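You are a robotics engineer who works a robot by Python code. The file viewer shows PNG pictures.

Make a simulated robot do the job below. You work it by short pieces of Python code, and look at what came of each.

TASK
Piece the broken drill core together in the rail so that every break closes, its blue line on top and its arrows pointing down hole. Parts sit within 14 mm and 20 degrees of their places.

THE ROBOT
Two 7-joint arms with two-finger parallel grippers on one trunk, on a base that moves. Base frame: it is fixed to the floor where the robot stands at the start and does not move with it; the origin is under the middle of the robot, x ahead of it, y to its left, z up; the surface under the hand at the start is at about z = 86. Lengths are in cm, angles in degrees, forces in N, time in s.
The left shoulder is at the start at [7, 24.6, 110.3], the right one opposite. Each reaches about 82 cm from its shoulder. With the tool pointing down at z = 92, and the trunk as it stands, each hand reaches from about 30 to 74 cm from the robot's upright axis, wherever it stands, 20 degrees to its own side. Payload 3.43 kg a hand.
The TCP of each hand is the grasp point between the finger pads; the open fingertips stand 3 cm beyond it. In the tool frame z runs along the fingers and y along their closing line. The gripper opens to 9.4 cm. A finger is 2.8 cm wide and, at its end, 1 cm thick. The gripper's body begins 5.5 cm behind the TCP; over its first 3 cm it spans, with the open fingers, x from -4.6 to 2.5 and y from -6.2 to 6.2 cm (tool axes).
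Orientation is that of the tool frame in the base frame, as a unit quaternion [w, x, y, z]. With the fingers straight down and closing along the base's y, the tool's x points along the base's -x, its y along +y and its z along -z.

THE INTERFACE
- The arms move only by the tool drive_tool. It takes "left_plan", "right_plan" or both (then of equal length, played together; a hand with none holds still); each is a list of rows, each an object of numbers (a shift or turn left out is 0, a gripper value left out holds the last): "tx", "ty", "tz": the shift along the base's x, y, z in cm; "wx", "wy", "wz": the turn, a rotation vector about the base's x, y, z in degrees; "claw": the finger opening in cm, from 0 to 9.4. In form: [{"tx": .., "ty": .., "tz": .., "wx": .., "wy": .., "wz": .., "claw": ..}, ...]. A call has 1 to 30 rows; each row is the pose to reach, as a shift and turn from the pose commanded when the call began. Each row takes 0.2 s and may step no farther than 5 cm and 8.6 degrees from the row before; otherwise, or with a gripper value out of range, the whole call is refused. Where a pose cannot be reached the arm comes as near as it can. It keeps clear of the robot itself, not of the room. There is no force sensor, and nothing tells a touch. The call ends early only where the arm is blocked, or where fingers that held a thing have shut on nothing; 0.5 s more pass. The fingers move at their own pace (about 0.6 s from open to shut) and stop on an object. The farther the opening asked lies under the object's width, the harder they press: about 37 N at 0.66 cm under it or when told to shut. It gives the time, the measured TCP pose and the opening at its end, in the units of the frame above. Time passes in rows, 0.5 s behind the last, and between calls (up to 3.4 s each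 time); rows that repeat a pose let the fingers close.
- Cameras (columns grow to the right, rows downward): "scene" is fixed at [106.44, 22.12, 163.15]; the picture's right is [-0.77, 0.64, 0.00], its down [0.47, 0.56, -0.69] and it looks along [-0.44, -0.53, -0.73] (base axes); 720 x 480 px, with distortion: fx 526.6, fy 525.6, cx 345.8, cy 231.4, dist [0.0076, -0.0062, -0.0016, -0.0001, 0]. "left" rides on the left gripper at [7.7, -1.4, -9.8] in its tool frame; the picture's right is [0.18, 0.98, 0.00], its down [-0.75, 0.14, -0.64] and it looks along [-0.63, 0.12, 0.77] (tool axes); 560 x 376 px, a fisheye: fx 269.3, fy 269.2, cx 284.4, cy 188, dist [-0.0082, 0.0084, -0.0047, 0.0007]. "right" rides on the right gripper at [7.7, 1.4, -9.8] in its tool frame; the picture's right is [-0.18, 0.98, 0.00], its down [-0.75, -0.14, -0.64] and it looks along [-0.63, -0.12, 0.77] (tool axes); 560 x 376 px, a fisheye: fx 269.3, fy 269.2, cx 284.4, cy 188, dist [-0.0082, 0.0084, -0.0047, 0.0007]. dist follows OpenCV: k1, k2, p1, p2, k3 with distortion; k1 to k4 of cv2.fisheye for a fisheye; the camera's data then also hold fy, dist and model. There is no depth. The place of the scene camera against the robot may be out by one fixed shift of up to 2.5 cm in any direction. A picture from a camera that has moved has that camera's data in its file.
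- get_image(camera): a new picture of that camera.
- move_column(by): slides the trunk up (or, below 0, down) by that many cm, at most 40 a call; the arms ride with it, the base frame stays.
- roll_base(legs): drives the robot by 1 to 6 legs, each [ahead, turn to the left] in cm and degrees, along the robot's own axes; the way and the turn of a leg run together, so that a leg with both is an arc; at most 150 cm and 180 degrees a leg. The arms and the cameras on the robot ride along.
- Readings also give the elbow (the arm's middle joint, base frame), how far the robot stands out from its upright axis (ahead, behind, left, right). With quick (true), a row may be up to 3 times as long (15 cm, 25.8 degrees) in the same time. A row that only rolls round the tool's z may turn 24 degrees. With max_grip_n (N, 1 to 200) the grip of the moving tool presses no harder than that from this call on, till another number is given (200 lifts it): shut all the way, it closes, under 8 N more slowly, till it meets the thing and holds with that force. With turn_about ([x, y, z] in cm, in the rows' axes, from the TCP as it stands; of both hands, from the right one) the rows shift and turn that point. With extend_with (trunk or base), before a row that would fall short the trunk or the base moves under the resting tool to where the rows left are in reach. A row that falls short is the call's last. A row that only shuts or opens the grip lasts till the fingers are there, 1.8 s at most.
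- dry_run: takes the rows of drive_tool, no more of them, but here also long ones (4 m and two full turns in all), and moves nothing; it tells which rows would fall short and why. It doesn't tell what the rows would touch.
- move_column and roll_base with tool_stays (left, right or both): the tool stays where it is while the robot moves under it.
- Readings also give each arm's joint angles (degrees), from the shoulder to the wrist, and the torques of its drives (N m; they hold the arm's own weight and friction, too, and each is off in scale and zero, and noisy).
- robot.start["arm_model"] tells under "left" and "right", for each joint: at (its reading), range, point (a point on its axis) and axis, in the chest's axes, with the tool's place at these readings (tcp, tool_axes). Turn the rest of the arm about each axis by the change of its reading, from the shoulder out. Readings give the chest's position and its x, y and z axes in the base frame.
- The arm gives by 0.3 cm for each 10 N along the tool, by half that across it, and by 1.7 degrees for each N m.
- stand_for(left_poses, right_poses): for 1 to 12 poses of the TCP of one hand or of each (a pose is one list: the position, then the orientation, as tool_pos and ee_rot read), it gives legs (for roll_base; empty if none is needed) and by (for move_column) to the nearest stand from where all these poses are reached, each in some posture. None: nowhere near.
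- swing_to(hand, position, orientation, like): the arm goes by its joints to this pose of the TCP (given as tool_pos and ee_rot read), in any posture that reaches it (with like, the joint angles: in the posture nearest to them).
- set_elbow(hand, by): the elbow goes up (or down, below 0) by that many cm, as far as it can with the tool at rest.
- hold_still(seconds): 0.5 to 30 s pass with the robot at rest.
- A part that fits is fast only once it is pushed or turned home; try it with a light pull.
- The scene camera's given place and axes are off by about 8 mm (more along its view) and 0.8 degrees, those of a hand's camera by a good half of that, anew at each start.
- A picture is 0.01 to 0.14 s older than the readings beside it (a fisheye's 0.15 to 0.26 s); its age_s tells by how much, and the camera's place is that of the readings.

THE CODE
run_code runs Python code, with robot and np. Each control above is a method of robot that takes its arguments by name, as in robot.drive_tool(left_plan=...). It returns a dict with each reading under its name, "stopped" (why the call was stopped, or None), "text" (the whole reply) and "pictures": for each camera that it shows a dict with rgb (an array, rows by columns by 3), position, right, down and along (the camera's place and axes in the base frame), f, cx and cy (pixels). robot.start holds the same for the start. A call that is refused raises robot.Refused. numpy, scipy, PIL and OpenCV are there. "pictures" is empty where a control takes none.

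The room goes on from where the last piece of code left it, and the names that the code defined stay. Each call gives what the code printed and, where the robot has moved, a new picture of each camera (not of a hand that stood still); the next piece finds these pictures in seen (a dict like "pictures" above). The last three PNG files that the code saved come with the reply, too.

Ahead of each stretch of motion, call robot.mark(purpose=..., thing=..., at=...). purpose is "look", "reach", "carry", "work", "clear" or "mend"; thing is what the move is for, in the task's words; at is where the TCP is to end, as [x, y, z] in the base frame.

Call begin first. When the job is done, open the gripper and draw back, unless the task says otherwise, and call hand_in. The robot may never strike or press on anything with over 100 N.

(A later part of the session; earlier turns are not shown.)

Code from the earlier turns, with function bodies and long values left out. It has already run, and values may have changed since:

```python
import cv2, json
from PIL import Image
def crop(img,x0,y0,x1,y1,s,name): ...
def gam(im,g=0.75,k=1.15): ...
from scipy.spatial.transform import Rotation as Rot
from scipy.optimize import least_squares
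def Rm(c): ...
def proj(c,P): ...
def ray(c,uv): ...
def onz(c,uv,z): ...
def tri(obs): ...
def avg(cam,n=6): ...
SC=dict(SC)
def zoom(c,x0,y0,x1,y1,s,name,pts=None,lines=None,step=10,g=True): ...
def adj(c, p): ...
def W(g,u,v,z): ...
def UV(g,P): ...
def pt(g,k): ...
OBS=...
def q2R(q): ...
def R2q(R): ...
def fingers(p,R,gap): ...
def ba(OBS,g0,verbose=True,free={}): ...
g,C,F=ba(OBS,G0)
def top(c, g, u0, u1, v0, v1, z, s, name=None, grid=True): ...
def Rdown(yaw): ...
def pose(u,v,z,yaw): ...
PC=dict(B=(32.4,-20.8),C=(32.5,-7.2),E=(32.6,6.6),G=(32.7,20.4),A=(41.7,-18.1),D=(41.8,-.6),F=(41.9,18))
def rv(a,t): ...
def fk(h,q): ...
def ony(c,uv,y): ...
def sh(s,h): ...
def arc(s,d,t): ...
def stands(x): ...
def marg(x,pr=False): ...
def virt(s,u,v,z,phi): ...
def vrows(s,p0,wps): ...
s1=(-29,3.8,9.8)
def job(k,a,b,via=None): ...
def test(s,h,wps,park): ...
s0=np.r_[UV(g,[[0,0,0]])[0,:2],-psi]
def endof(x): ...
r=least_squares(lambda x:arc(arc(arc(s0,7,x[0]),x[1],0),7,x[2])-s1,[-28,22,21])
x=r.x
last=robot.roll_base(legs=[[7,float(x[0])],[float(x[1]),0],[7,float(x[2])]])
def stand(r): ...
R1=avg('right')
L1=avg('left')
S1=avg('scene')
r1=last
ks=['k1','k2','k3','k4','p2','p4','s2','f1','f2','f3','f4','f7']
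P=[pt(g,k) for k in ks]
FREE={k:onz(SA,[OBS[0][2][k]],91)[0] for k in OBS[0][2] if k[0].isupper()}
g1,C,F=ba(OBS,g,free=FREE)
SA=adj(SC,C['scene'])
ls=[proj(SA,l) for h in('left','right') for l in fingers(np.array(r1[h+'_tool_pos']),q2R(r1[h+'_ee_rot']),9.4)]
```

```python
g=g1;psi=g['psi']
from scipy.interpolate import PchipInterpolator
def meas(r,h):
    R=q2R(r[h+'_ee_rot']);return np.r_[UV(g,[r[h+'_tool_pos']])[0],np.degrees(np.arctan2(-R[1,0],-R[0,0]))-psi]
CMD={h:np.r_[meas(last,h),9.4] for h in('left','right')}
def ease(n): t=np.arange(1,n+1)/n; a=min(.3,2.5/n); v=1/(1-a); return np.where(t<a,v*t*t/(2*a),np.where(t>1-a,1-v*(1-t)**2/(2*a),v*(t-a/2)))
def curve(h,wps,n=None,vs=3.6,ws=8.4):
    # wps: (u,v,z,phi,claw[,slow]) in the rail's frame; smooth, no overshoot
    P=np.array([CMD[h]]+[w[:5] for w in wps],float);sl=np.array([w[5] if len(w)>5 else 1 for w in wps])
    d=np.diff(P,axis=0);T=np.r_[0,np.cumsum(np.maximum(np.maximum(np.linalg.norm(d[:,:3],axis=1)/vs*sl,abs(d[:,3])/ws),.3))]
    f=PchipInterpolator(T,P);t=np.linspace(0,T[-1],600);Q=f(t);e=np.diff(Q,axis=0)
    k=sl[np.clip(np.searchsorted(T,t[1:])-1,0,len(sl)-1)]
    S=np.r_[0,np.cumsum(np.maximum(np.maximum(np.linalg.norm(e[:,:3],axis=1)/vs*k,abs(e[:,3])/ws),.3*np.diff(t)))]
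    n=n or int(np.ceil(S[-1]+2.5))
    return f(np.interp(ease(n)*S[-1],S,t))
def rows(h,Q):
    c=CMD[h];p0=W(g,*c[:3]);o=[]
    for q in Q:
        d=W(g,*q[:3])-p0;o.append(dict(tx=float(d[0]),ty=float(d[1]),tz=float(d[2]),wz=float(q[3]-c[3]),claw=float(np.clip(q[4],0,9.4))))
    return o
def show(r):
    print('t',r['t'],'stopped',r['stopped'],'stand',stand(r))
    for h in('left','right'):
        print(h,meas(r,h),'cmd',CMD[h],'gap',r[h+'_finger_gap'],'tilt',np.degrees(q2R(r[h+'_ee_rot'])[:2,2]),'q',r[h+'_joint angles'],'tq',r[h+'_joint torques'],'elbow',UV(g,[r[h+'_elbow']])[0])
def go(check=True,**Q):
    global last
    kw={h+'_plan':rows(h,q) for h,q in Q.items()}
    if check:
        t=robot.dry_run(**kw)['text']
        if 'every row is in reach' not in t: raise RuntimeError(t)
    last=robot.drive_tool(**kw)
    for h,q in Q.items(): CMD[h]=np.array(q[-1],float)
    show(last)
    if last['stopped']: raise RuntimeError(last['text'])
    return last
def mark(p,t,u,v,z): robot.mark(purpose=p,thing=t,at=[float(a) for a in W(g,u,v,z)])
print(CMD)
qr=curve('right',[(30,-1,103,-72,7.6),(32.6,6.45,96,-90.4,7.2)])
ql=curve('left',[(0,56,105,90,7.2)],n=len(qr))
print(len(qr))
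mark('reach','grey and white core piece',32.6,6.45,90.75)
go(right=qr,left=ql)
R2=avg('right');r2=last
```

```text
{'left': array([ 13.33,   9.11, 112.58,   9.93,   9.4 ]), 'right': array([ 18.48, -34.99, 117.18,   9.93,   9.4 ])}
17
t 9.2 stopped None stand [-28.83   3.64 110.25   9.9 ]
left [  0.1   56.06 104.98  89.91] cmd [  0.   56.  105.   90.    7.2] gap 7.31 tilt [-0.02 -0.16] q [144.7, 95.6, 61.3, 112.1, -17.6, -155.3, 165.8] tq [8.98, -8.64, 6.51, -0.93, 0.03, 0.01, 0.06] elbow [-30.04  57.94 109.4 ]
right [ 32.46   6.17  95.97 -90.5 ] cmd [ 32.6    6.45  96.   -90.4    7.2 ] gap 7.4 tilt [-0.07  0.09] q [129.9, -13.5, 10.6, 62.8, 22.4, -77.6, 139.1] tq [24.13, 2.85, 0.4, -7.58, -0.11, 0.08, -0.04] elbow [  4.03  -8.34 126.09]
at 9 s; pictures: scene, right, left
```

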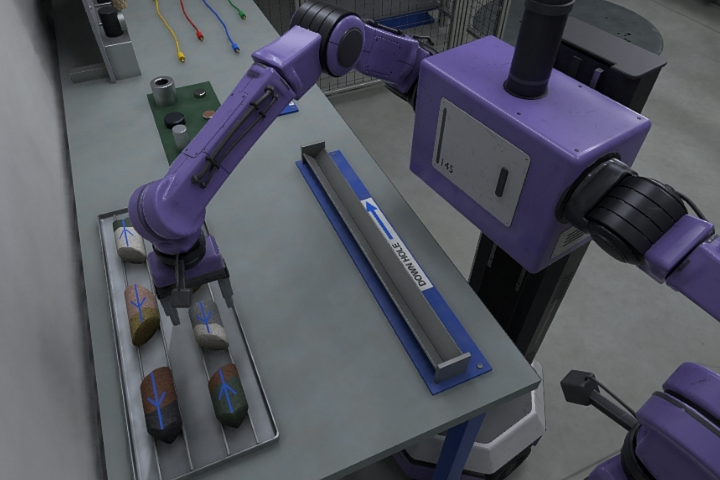

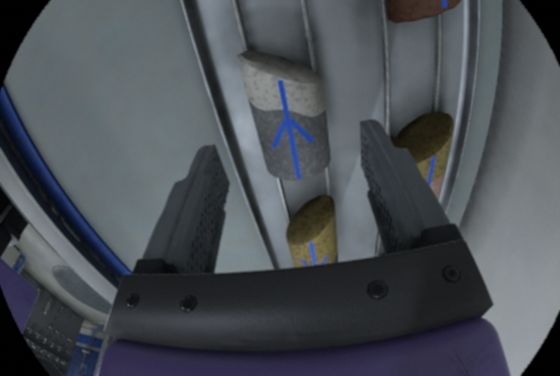

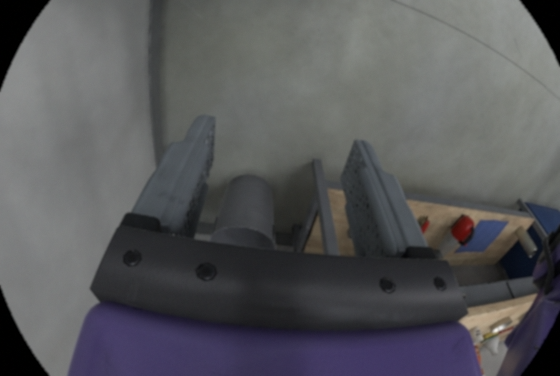

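```python
RAD=2.38
def cyl(u,v0,v1,zc,f0=lambda w:0*w,f1=lambda w:0*w):
    a=np.linspace(0,2*np.pi,49);w=RAD*np.cos(a);z=zc+RAD*np.sin(a)
    L=[W(g,u+w,v0+f0(w),z).T,W(g,u+w,v1+f1(w),z).T]
    for ww,zz in((RAD,0),(-RAD,0),(0,RAD)):
        L.append(W(g,np.full(8,u+ww),np.linspace(v0+f0(np.array(ww)),v1+f1(np.array(ww)),8),np.full(8,zc+zz)).T)
    return L
def fl(r,h): return fingers(np.array(r[h+'_tool_pos']),q2R(r[h+'_ee_rot']),r[h+'_finger_gap'])
c=adj(R2,C['right'])
zoom(R2,190,30,400,280,4,'a.png',lines=[proj(c,l) for l in cyl(32.6,2.95,9.95,88.5)+fl(r2,'right')])
top(c,g,27,46,-9,16,90.88,40,'b.png')
S2=avg('scene');zoom(S2,150,260,250,360,8,'c.png',lines=[proj(SA,l) for l in cyl(32.6,2.95,9.95,88.5)+fl(r2,'right')])
```

```text
at 9 s; pictures: a.png, b.png, c.png
```

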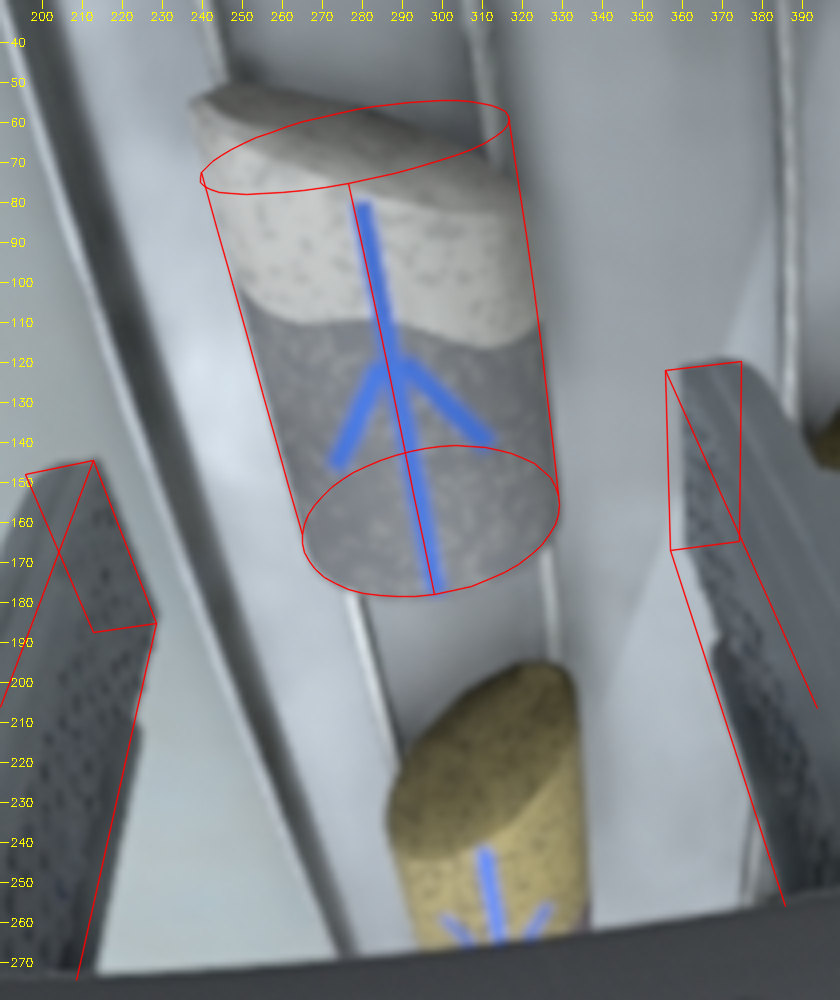

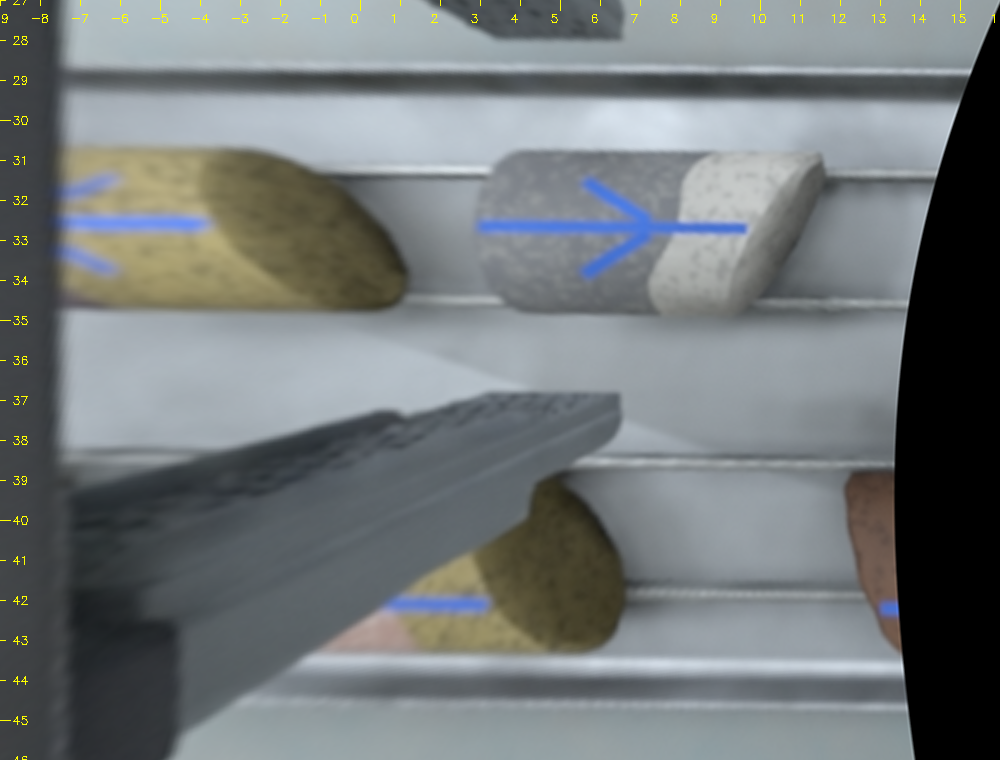

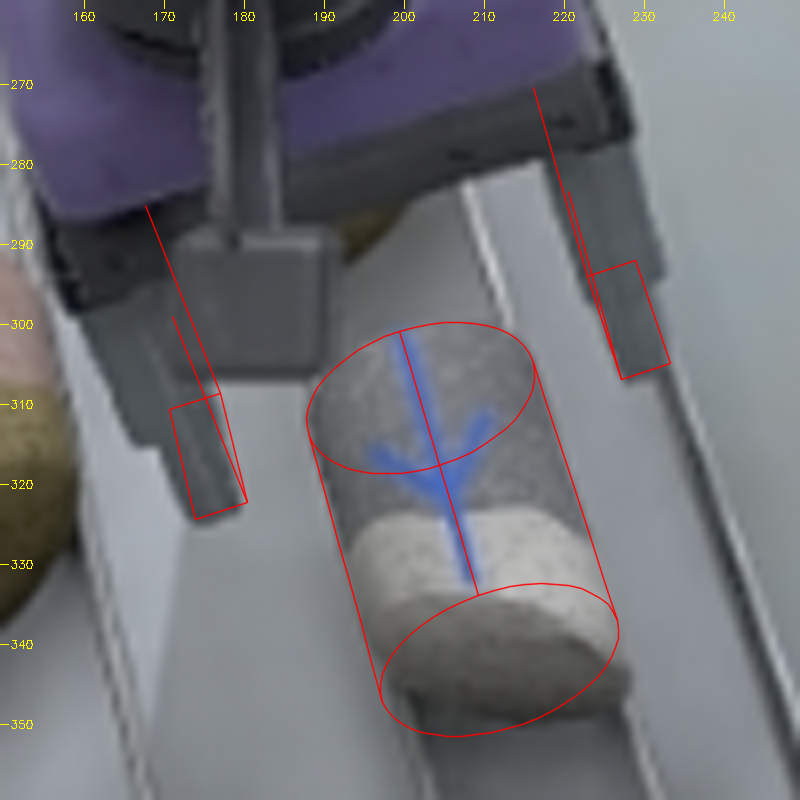

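```python
CMD['right'][:2]=[32.53,6.27]
ZG=90.75;ZR=93.05
def shut(Q,claw=4.0,n=2):
    e=Q[-1].copy();e[4]=claw;return np.vstack([Q]+[e]*n)
mark('reach','grey and white core piece',32.63,6.45,ZG)
q=curve('right',[(32.63,6.45,ZG,-90.4,7.2,1.6)]);q=np.vstack([q,q[-1]])
go(right=shut(q))
R3=avg('right');r3=last
assert 4.3<last['right_finger_gap']<4.9
mark('carry','grey and white core piece',0,25.7,ZR)
q=curve('right',[(32.5,6.5,96.5,-90.4,4,1.3),(16,15,100,0,4),(0,24.8,97.3,90,4)]);print(len(q))
go(right=q)
R4=avg('right');S4=avg('scene');r4=last
def rail(g):
    L=[]
    for u,z in((0,g['zv']),(g['we'],g['ze']),(-g['we'],g['ze'])): L.append(W(g,np.full(40,u),np.linspace(-g['Li'],g['Li'],40),np.full(40,z)).T)
    for s in(-1,1):
        for v in(g['Li'],g['Li']+g['t']): L.append(W(g,np.linspace(-g['w'],g['w'],8),np.full(8,s*v),np.full(8,g['zt'])).T)
    for u in(-g['a'],g['b']): L.append(W(g,np.full(40,u),np.linspace(-g['Lp'],g['Lp'],40),np.full(40,g['zp'])).T)
    return L
m=meas(r4,'right');Ls=rail(g)+cyl(m[0],m[1]-3.6,m[1]+3.5,m[2]-2.25)
zoom(R4,130,0,450,290,3,'a.png',lines=[proj(adj(R4,C['right']),l) for l in Ls],step=20)
zoom(S4,380,260,510,400,7,'b.png',lines=[proj(SA,l) for l in Ls+fl(r4,'right')])
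zoom(R3,130,0,450,290,3,'c.png',lines=[proj(adj(R3,C['right']),l) for l in cyl(32.63,2.95,10.05,88.5)],step=20)
```

```text
t 11.7 stopped None stand [-28.82   3.63 110.25   9.9 ]
left [  0.12  56.03 105.    89.75] cmd [  0.   56.  105.   90.    7.2] gap 7.31 tilt [-0.09 -0.07] q [144.6, 95.5, 61.3, 112.1, -17.6, -155.4, 165.8] tq [9.79, -8.19, 6.52, -0.88, -0.02, 0.09, 0.05] elbow [-30.04  57.94 109.4 ]
right [ 32.51   6.54  90.83 -90.41] cmd [ 32.63   6.45  90.75 -90.4    4.  ] gap 4.65 tilt [-0.04  0.25] q [124.5, -14.8, 9.2, 62.7, 20.7, -71.1, 136.7] tq [23.14, 2.42, 0.5, -7.75, 0.01, 0.06, -0.04] elbow [  5.22  -7.6  123.38]
27
t 17.5 stopped None stand [-28.7    3.61 110.29   9.9 ]
left [  0.13  56.07 104.97  89.75] cmd [  0.   56.  105.   90.    7.2] gap 7.31 tilt [-0.09 -0.07] q [144.7, 95.6, 61.1, 112.2, -17.8, -155.2, 165.6] tq [9.82, -8.31, 6.17, -0.73, -0.02, 0.06, 0.03] elbow [-30.04  57.94 109.4 ]
right [ 0.11 24.95 97.45 90.  ] cmd [ 0.  24.8 97.3 90.   4. ] gap 4.65 tilt [0.09 0.07] q [133.1, -13.5, 69.8, 91.1, -22.0, -77.3, 27.8] tq [14.64, 5.92, 4.6, -6.89, -0.1, 0.01, -0.11] elbow [  1.46  -6.41 128.36]
at 18 s; pictures: scene, right, a.png, b.png, c.png
```

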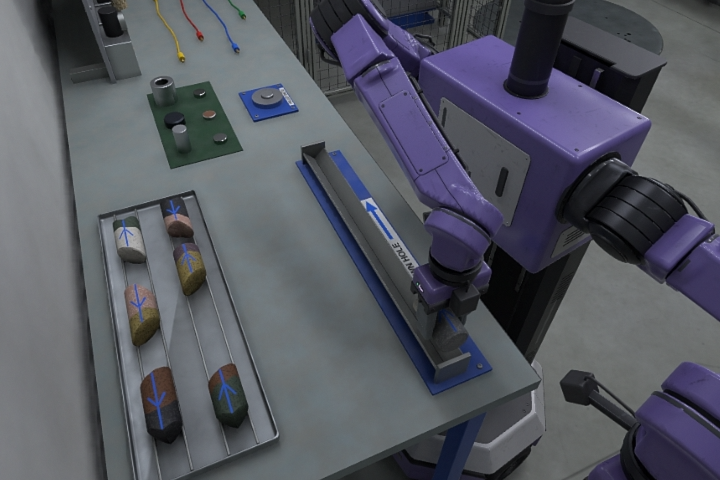

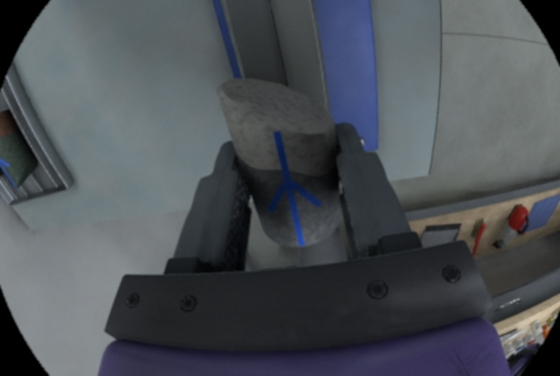

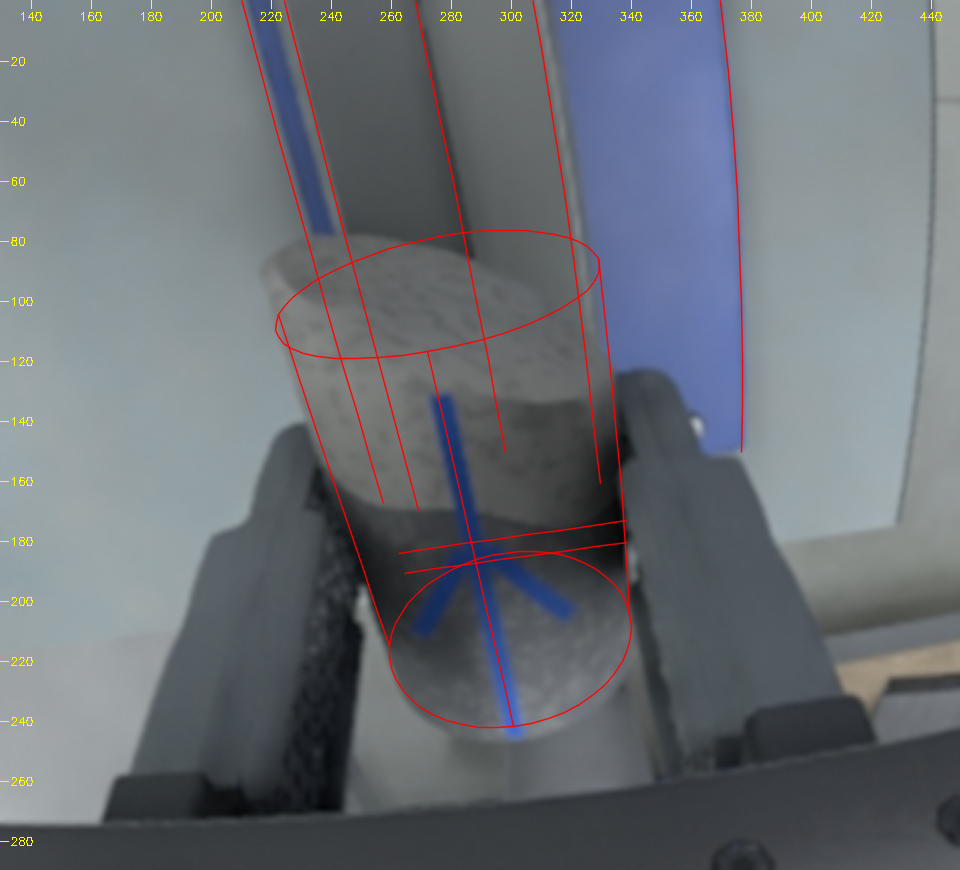

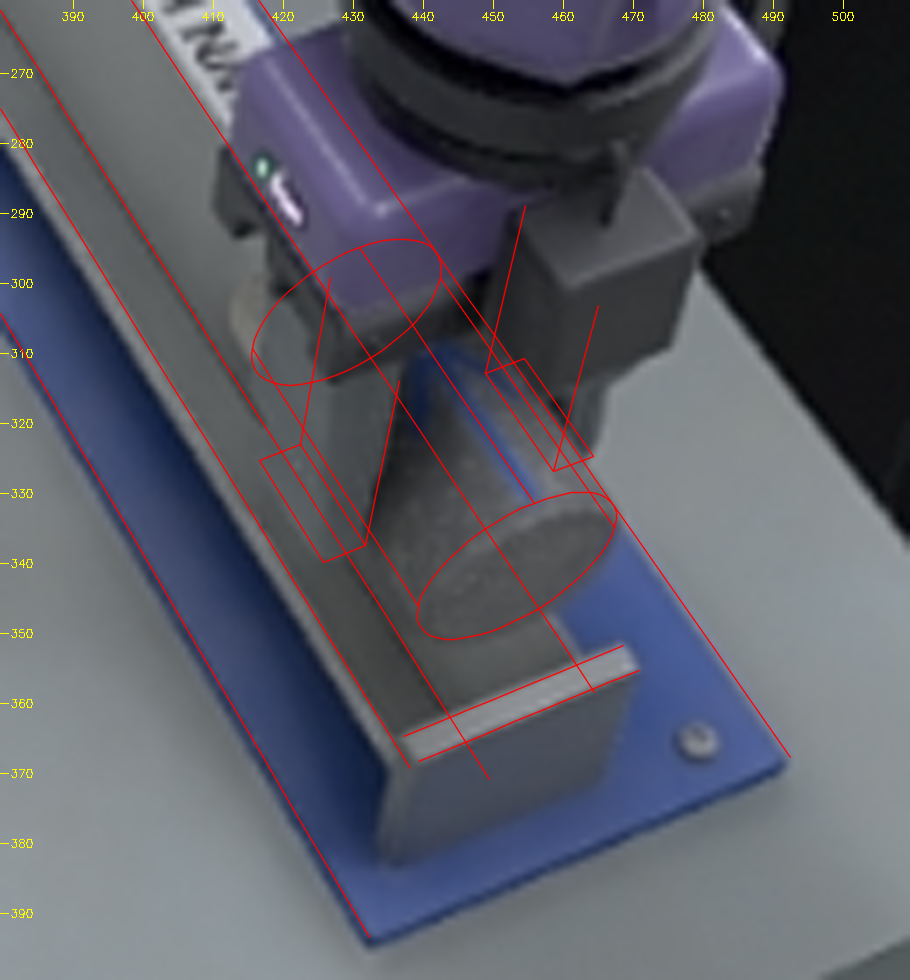

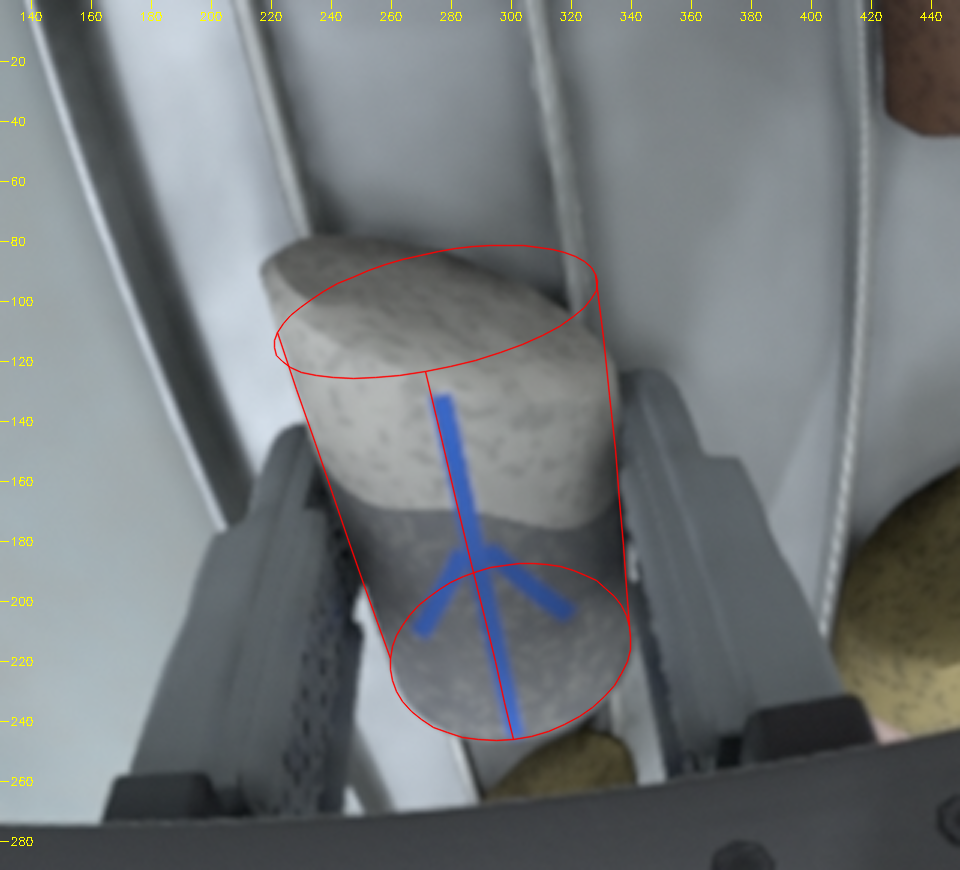

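```python
mark('carry','grey and white core piece',-.1,25.62,93.0)
q=curve('right',[(-.15,24.9,93.35,90,4,2),(-.15,25.62,93.0,90,4,8)]);print(q)
go(right=q)
R5=avg('right');S5=avg('scene');r5=last
m=meas(r5,'right');Ls=rail(g)+cyl(0,29.21-7.1,29.21,90.8)
zoom(R5,130,0,450,290,3,'a.png',lines=[proj(adj(R5,C['right']),l) for l in Ls],step=20)
zoom(S5,390,290,490,400,9,'b.png',lines=[proj(SA,l) for l in cyl(0,29.21-7.1,29.21,90.8)[1:2]])
```

```text
[[-0.01 24.8  96.94 90.    4.  ]
 [-0.06 24.81 95.87 90.    4.  ]
 [-0.12 24.84 94.37 90.    4.  ]
 [-0.15 24.95 93.25 90.    4.  ]
 [-0.15 25.27 93.05 90.    4.  ]
 [-0.15 25.53 93.   90.    4.  ]
 [-0.15 25.62 93.   90.    4.  ]]
t 19.1 stopped None stand [-28.78   3.51 110.32   9.87]
left [  0.11  55.89 105.03  89.91] cmd [  0.   56.  105.   90.    7.2] gap 7.31 tilt [-0.07  0.09] q [144.7, 95.5, 61.2, 112.2, -17.8, -155.2, 165.6] tq [9.88, -8.04, 6.39, -0.74, 0.01, 0.07, -0.02] elbow [-30.04  57.94 109.4 ]
right [-0.06 25.13 93.   90.17] cmd [-0.15 25.62 93.   90.    4.  ] gap 4.65 tilt [-0.02 -0.16] q [129.1, -16.8, 66.7, 90.8, -26.8, -72.3, 27.5] tq [14.43, 4.71, 5.64, -8.97, -0.29, 1.33, 0.09] elbow [  1.53  -4.79 126.32]
at 19 s; pictures: scene, right, a.png, b.png
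```

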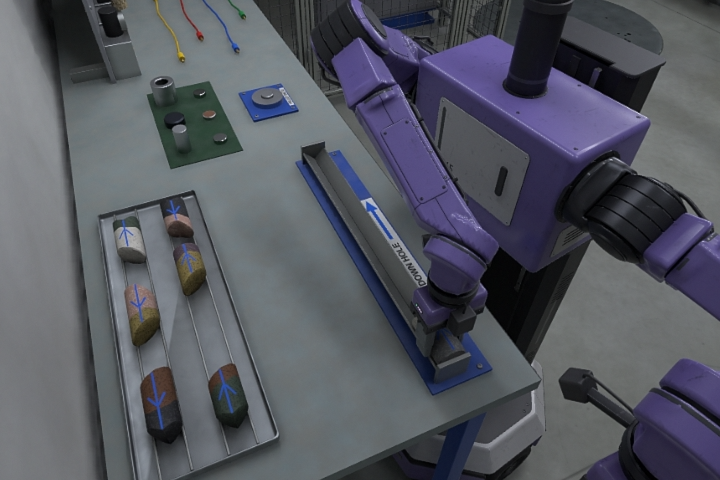

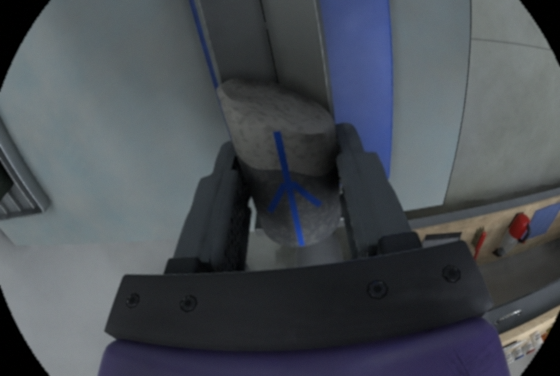

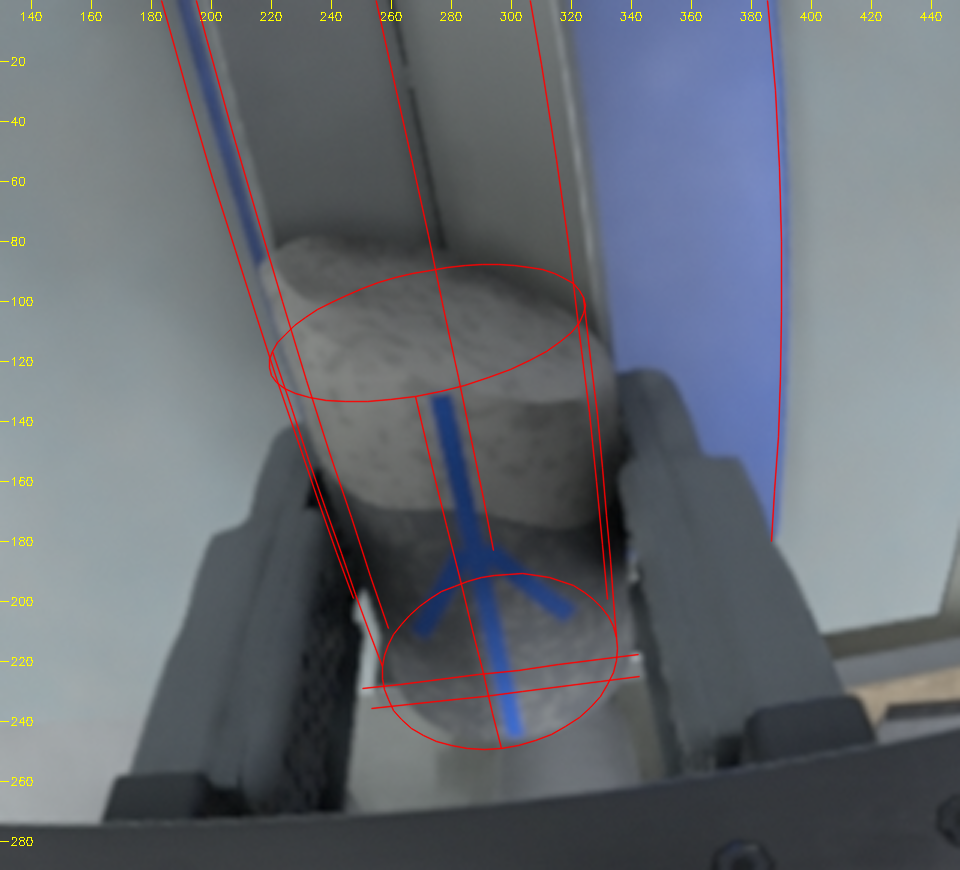

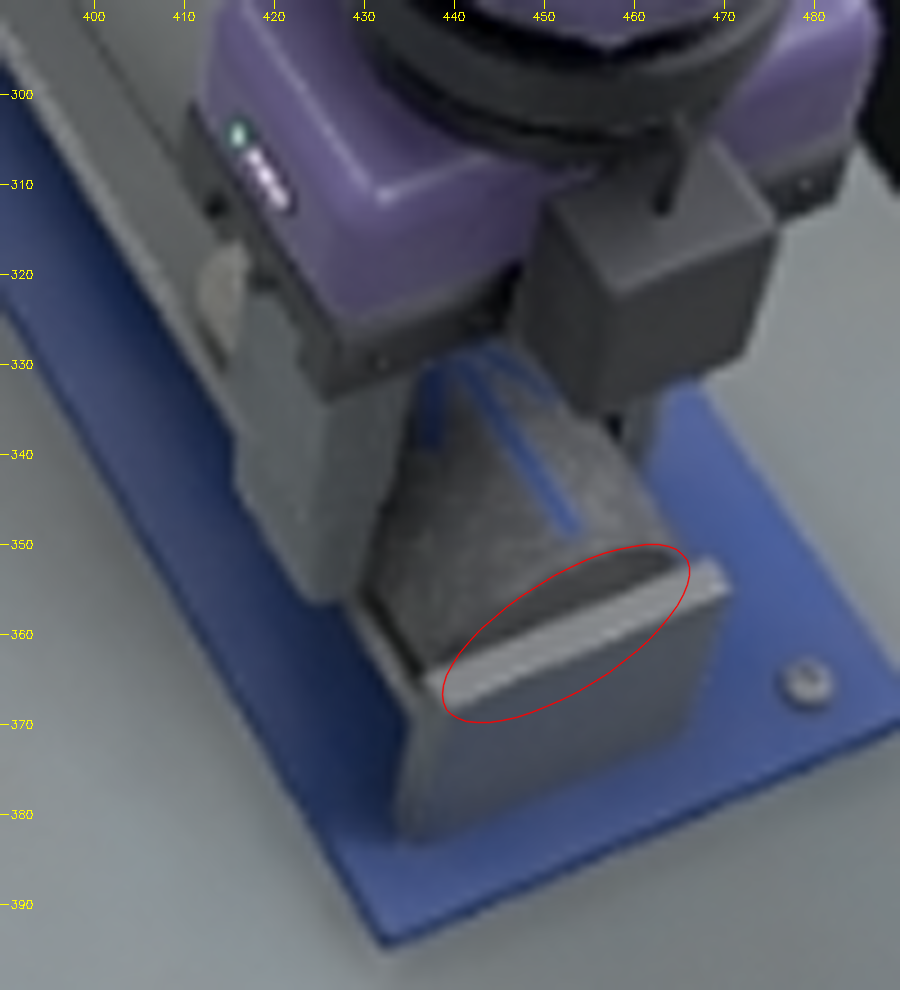

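```python
def force(h,ra,rb):
    q=rb[h+'_joint angles'];p,R,P,Ax=fk(h,q);p=p+R[:,2]*2.5
    J=np.cross(Ax,(p-P)/100);w=1/np.array([.5,.4,.25,.25,.06,.06,.06])
    dt=np.array(rb[h+'_joint torques'])-ra[h+'_joint torques']
    f=np.linalg.lstsq(J*w[:,None],dt*w,rcond=None)[0];fb=f@np.array(rb['chest axes'])
    return Rot.from_euler('z',-psi,degrees=True).apply(fb),dt-J@f
print(force('right',r4,r5))
def blue(c,u,v0,v1,z,s=40):
    vv,uu=np.meshgrid(np.arange(v0,v1,1/s),np.arange(u-.6,u+.6,1/s));P=W(g,uu.ravel(),vv.ravel(),np.full(uu.size,z)).T
    m=proj(c,P).astype(np.float32).reshape(*uu.shape,2);im=cv2.remap(c['rgb'].astype(np.float32),m[...,0],m[...,1],cv2.INTER_CUBIC)
    b=(im[...,2]-im[...,0])/(im.sum(2)+1);k=b.max(0)>.17;e=np.flatnonzero(np.diff(np.r_[0,k,0]))
    return [(round(v0+a/s,2),round(v0+d/s,2),round(float(np.median(uu[b[:,a:d].argmax(0),0])),2)) for a,d in zip(e[::2],e[1::2]) if d-a>8]
print(blue(adj(S5,C['scene']),0,22,31,93.15),blue(adj(R5,C['right']),0,20,31,93.1),blue(adj(S4,C['scene']),0,22,31,97.5),blue(adj(R4,C['right']),0,20,31,97.5))
for k in 'EAGFBDC': print(k,blue(SA,PC[k][0],PC[k][1]-6,PC[k][1]+6,90.88))
top(adj(R5,C['right']),g,-9,6,14,37,g['zp'],40,'a.png');top(SA,g,28,46,-27,0,90.88,44,'b.png');top(SA,g,28,46,-1,28,90.88,44,'c.png');
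```

```text
(array([ 0.18,  8.18, -2.76]), array([ 0.17, -0.45, -0.22, -0.4 ,  0.05, -0.01,  0.2 ]))
[(np.float64(24.62), np.float64(28.72), -0.07)] [(np.float64(22.2), np.float64(29.12), -0.3)] [(np.float64(24.08), np.float64(28.38), 0.03), (np.float64(30.05), np.float64(31.0), -0.6)] [(np.float64(22.0), np.float64(28.95), 0.1)]
E [(np.float64(3.0), np.float64(9.55), 32.6)]
A [(np.float64(-22.0), np.float64(-14.82), 41.82)]
G [(np.float64(16.65), np.float64(24.1), 32.72)]
F [(np.float64(13.12), np.float64(22.58), 42.1)]
B [(np.float64(-24.18), np.float64(-19.27), 32.46)]
D [(np.float64(-4.8), np.float64(3.05), 41.95)]
C [(np.float64(-11.25), np.float64(-4.07), 32.52)]
at 19 s; pictures: a.png, b.png, c.png
```

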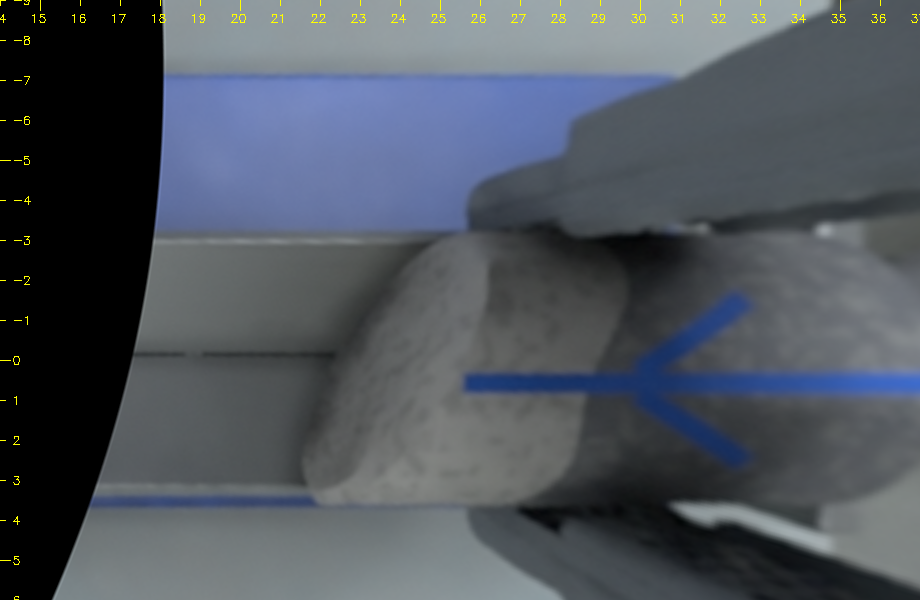

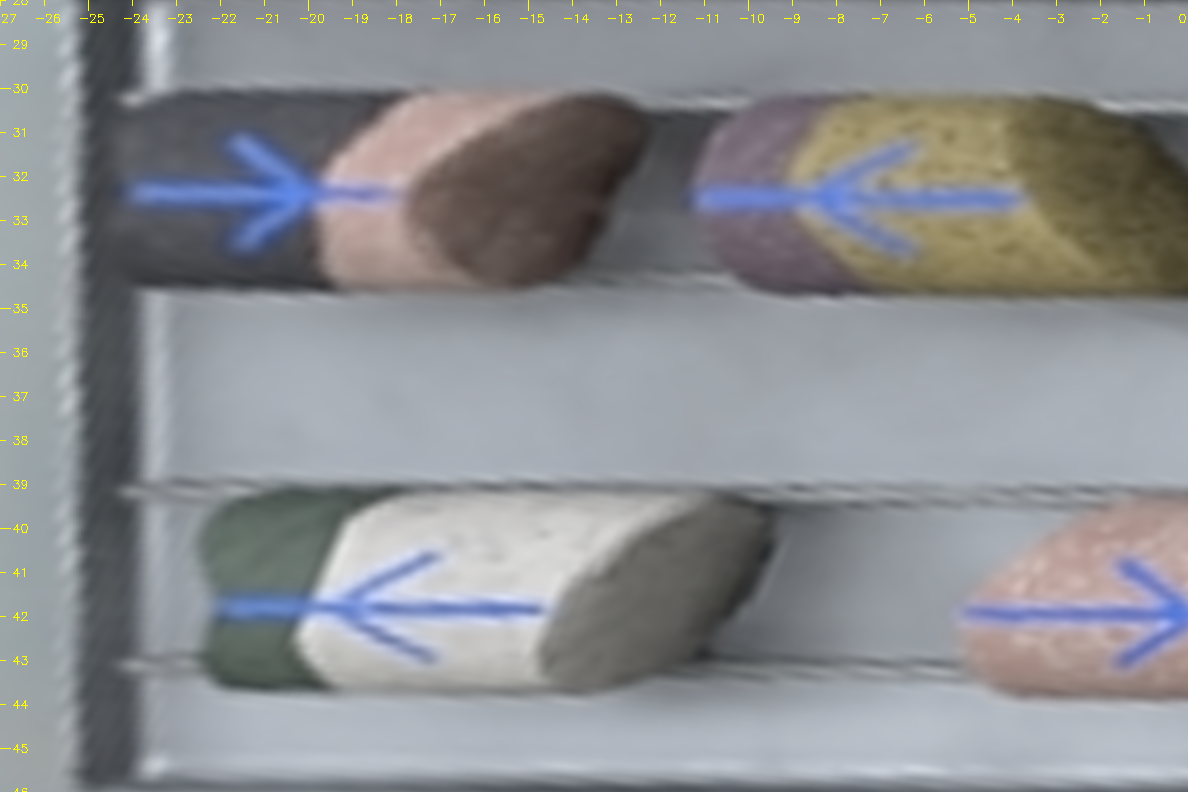

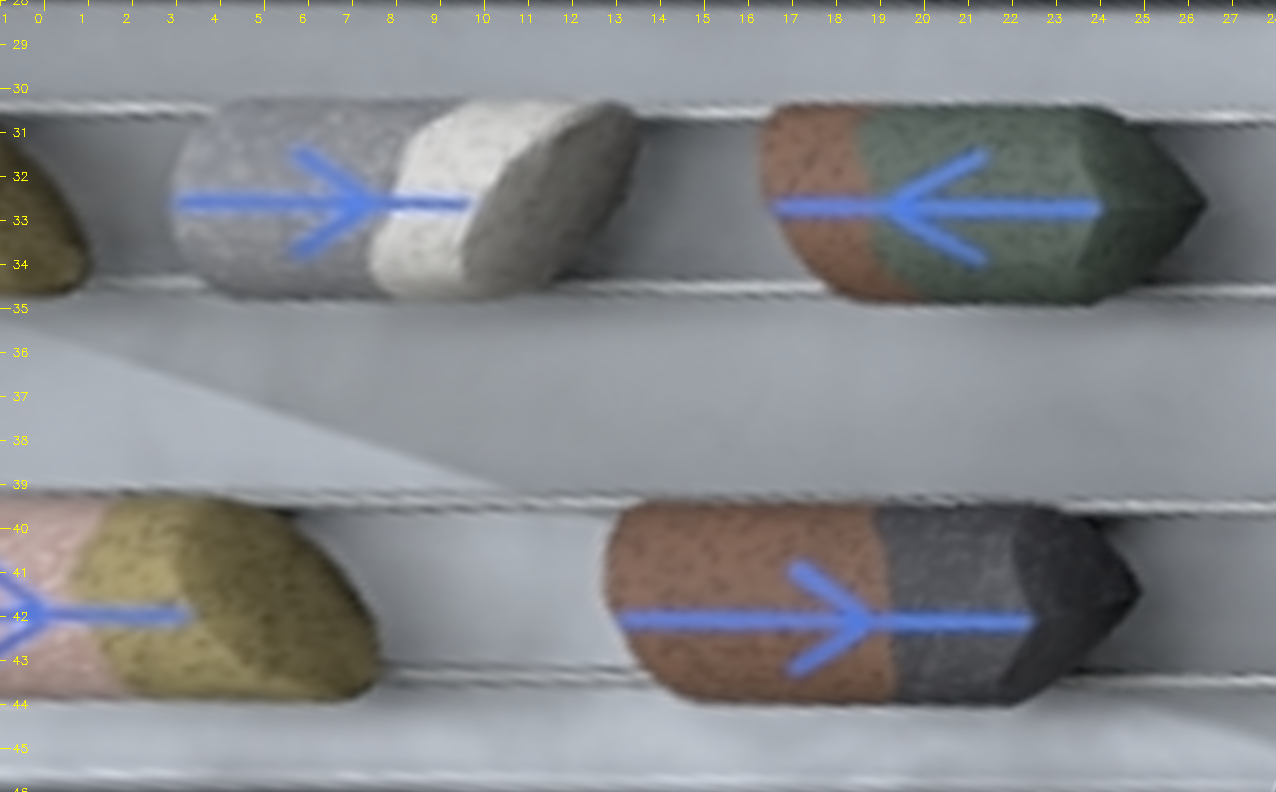

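```python
def release(h,name,dv=-.15,z=97.5):
    c=CMD[h].copy();mark('clear',name,c[0],c[1]+dv,z)
    Q=np.array([[c[0],c[1]+dv*.5,c[2],c[3],6.2],[c[0],c[1]+dv,c[2]+.1,c[3],6.8]]+[[c[0],c[1]+dv,c[2]+.1+(z-c[2]-.1)*t,c[3],7.2] for t in(.15,.5,.85,1)])
    Q[0,1]=c[1]
    go(**{h:Q})
def grip(h,name,u,v,phi,via=[],**other):
    mark('reach',name,u,v,ZG)
    q=curve(h,via+[(u,v,95.5,phi,7.2),(u,v,ZG,phi,7.2,1.8)]);q=shut(np.vstack([q,q[-1]]),n=1);print(len(q))
    Q={h:q}
    for o,w in other.items():
        qo=curve(o,w,n=len(q)-2);Q[o]=np.vstack([qo,qo[-1],qo[-1]])
    go(**Q)
    assert 4.3<last[h+'_finger_gap']<4.95
release('right','grey and white core piece')
R6=avg('right');r6=last
grip('right','white and green core piece',41.85,-18.4,89.6,via=[(24,0,99,90,7.2)])
R7=avg('right');S7=avg('scene');r7=last
for z in(93.1,93.3): print(z,blue(adj(S7,C['scene']),0,20,30,z),blue(adj(R6,C['right']),0,20,31,z))
print(blue(adj(R7,C['right']),41.8,-25,-12,90.88))
Image.fromarray(np.vstack([top(adj(R6,C['right']),g,-4,4,14,32,93.2,50),top(adj(S7,C['scene']),g,-4,4,14,32,93.2,50)])).save('a.png')
top(adj(R7,C['right']),g,37,47,-26,-10,90.88,50,'b.png');
```

```text
t 21.2 stopped None stand [-28.77   3.75 110.25   9.89]
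left [  0.17  56.05 105.06  89.91] cmd [  0.   56.  105.   90.    7.2] gap 7.31 tilt [-0.18 -0.14] q [144.6, 95.5, 61.2, 112.2, -17.6, -155.4, 165.8] tq [9.6, -8.74, 6.6, -1.02, -0.01, 0.04, 0.0] elbow [-30.04  57.94 109.4 ]
right [-0.12 25.64 97.41 90.17] cmd [-0.15 25.47 97.5  90.    7.2 ] gap 7.22 tilt [-0.02 -0.16] q [132.3, -14.7, 70.4, 89.2, -22.0, -78.7, 28.3] tq [13.88, 5.31, 4.09, -5.89, 0.03, -0.09, -0.01] elbow [  1.37  -5.89 127.99]
24
t 26.4 stopped None stand [-28.79   3.74 110.29   9.89]
left [  0.15  56.04 105.07  89.91] cmd [  0.   56.  105.   90.    7.2] gap 7.31 tilt [-0.09 -0.07] q [144.7, 95.5, 61.2, 112.2, -17.7, -155.3, 165.7] tq [9.81, -8.58, 6.53, -1.04, -0.02, 0.06, 0.04] elbow [-30.04  57.94 109.4 ]
right [ 41.9  -18.3   90.77  89.75] cmd [ 41.85 -18.4   90.75  89.6    4.  ] gap 4.69 tilt [-0.32  0.05] q [104.2, 30.1, 53.9, 47.1, -32.5, -94.2, -41.7] tq [25.36, -0.82, 3.77, -4.03, -0.06, 0.09, -0.06] elbow [ 10.12 -27.18 115.13]
93.1 [(np.float64(22.18), np.float64(28.7), 0.18)] [(np.float64(22.12), np.float64(28.95), 0.1)]
93.3 [(np.float64(22.28), np.float64(28.78), 0.25)] [(np.float64(22.08), np.float64(28.78), 0.1)]
[(np.float64(-21.88), np.float64(-14.4), 41.97)]
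at 26 s; pictures: scene, right, a.png, b.png
```

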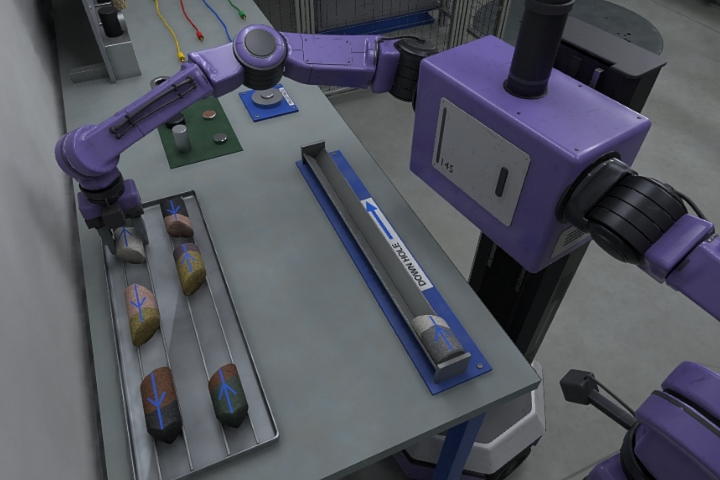

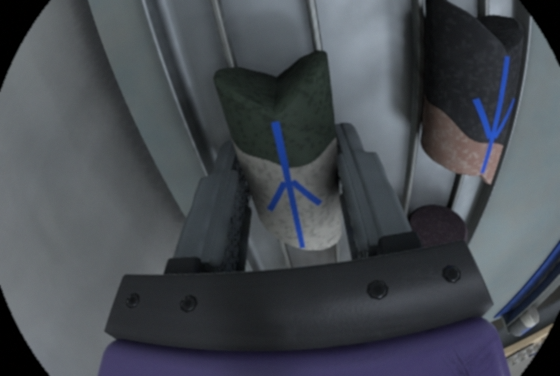

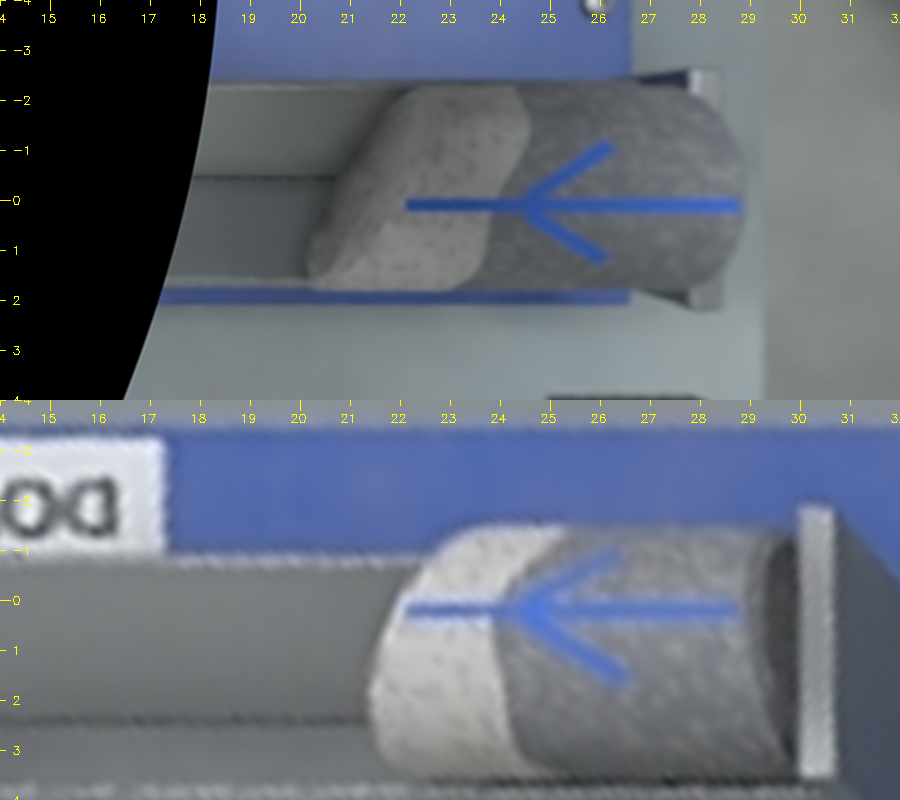

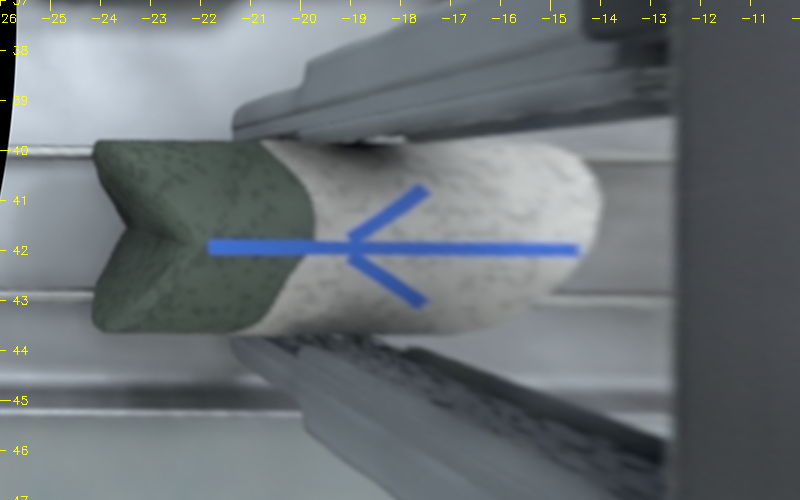

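```python
def carry(h,name,vc,phi,u=-.1,over=.25,gap=.7,zs=93.08,zt=99):
    c=CMD[h].copy();mark('carry',name,u,vc,zs)
    q=curve(h,[(c[0]-.3,c[1],96.5,c[3],4,1.3),((c[0]+u)/2,(c[1]+vc-gap)/2,zt+1,(c[3]+phi)/2,4),(u,vc-gap-.1,zt-1,phi,4),(u,vc-gap,zs+.35,phi,4,2),(u,vc+over,zs,phi,4,8)]);print(len(q))
    if len(q)>30:
        i=int(np.argmax((q[:,2]<zt-.5)&(abs(q[:,0]-u)<1)))
        q=curve(h,[(c[0]-.3,c[1],96.5,c[3],4,1.3),((c[0]+u)/2,(c[1]+vc-gap)/2,zt+1,(c[3]+phi)/2,4),(u,vc-gap-.1,zt-.5,phi,4)])
        go(**{h:q});print('above the rail');return False
    go(**{h:q});return True
def lower(h,name,vc,u=-.1,over=.25,gap=.7,zs=93.08):
    phi=CMD[h][3];mark('carry',name,u,vc,zs)
    go(**{h:curve(h,[(u,vc-gap,zs+.35,phi,4,2),(u,vc+over,zs,phi,4,8)])})
def look(h,v0,v1,z=93.2,name='a.png'):
    global HC,SCn
    HC=adj(avg(h),C[h]);SCn=adj(avg('scene'),C['scene'])
    f=lambda L:[tuple(float(x) for x in a) for a in L]
    print('hand',f(blue(HC,0,v0,v1,z)),'scene',f(blue(SCn,0,v0,v1,z)))
    Image.fromarray(np.vstack([top(HC,g,-4.5,4.5,v0,v1,z,40),top(SCn,g,-4.5,4.5,v0,v1,z,40)])).save(name)
carry('right','white and green core piece',18.0,90)
look('right',8,32)
```

```text
25
t 31.7 stopped None stand [-28.67   3.53 110.33   9.85]
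left [  0.17  55.68 105.11  89.84] cmd [  0.   56.  105.   90.    7.2] gap 7.31 tilt [-0.16  0.02] q [144.7, 95.6, 61.1, 112.2, -17.9, -155.2, 165.6] tq [9.59, -7.74, 6.52, -0.71, 0.01, 0.0, 0.06] elbow [-30.04  57.94 109.4 ]
right [-0.11 17.78 93.26 90.07] cmd [-0.1  18.25 93.08 90.    4.  ] gap 4.7 tilt [-0.41 -0.6 ] q [132.6, -4.4, 65.7, 108.4, -31.7, -67.9, 29.2] tq [15.67, 3.74, 6.36, -10.96, -0.89, 1.97, 0.2] elbow [  3.2  -10.93 128.41]
hand [(14.28, 21.88, -0.27), (22.2, 24.0, 0.13)] scene [(16.45, 21.2, -0.3), (22.2, 28.75, 0.2), (31.7, 32.0, -0.6)]
at 32 s; pictures: scene, right, a.png
```

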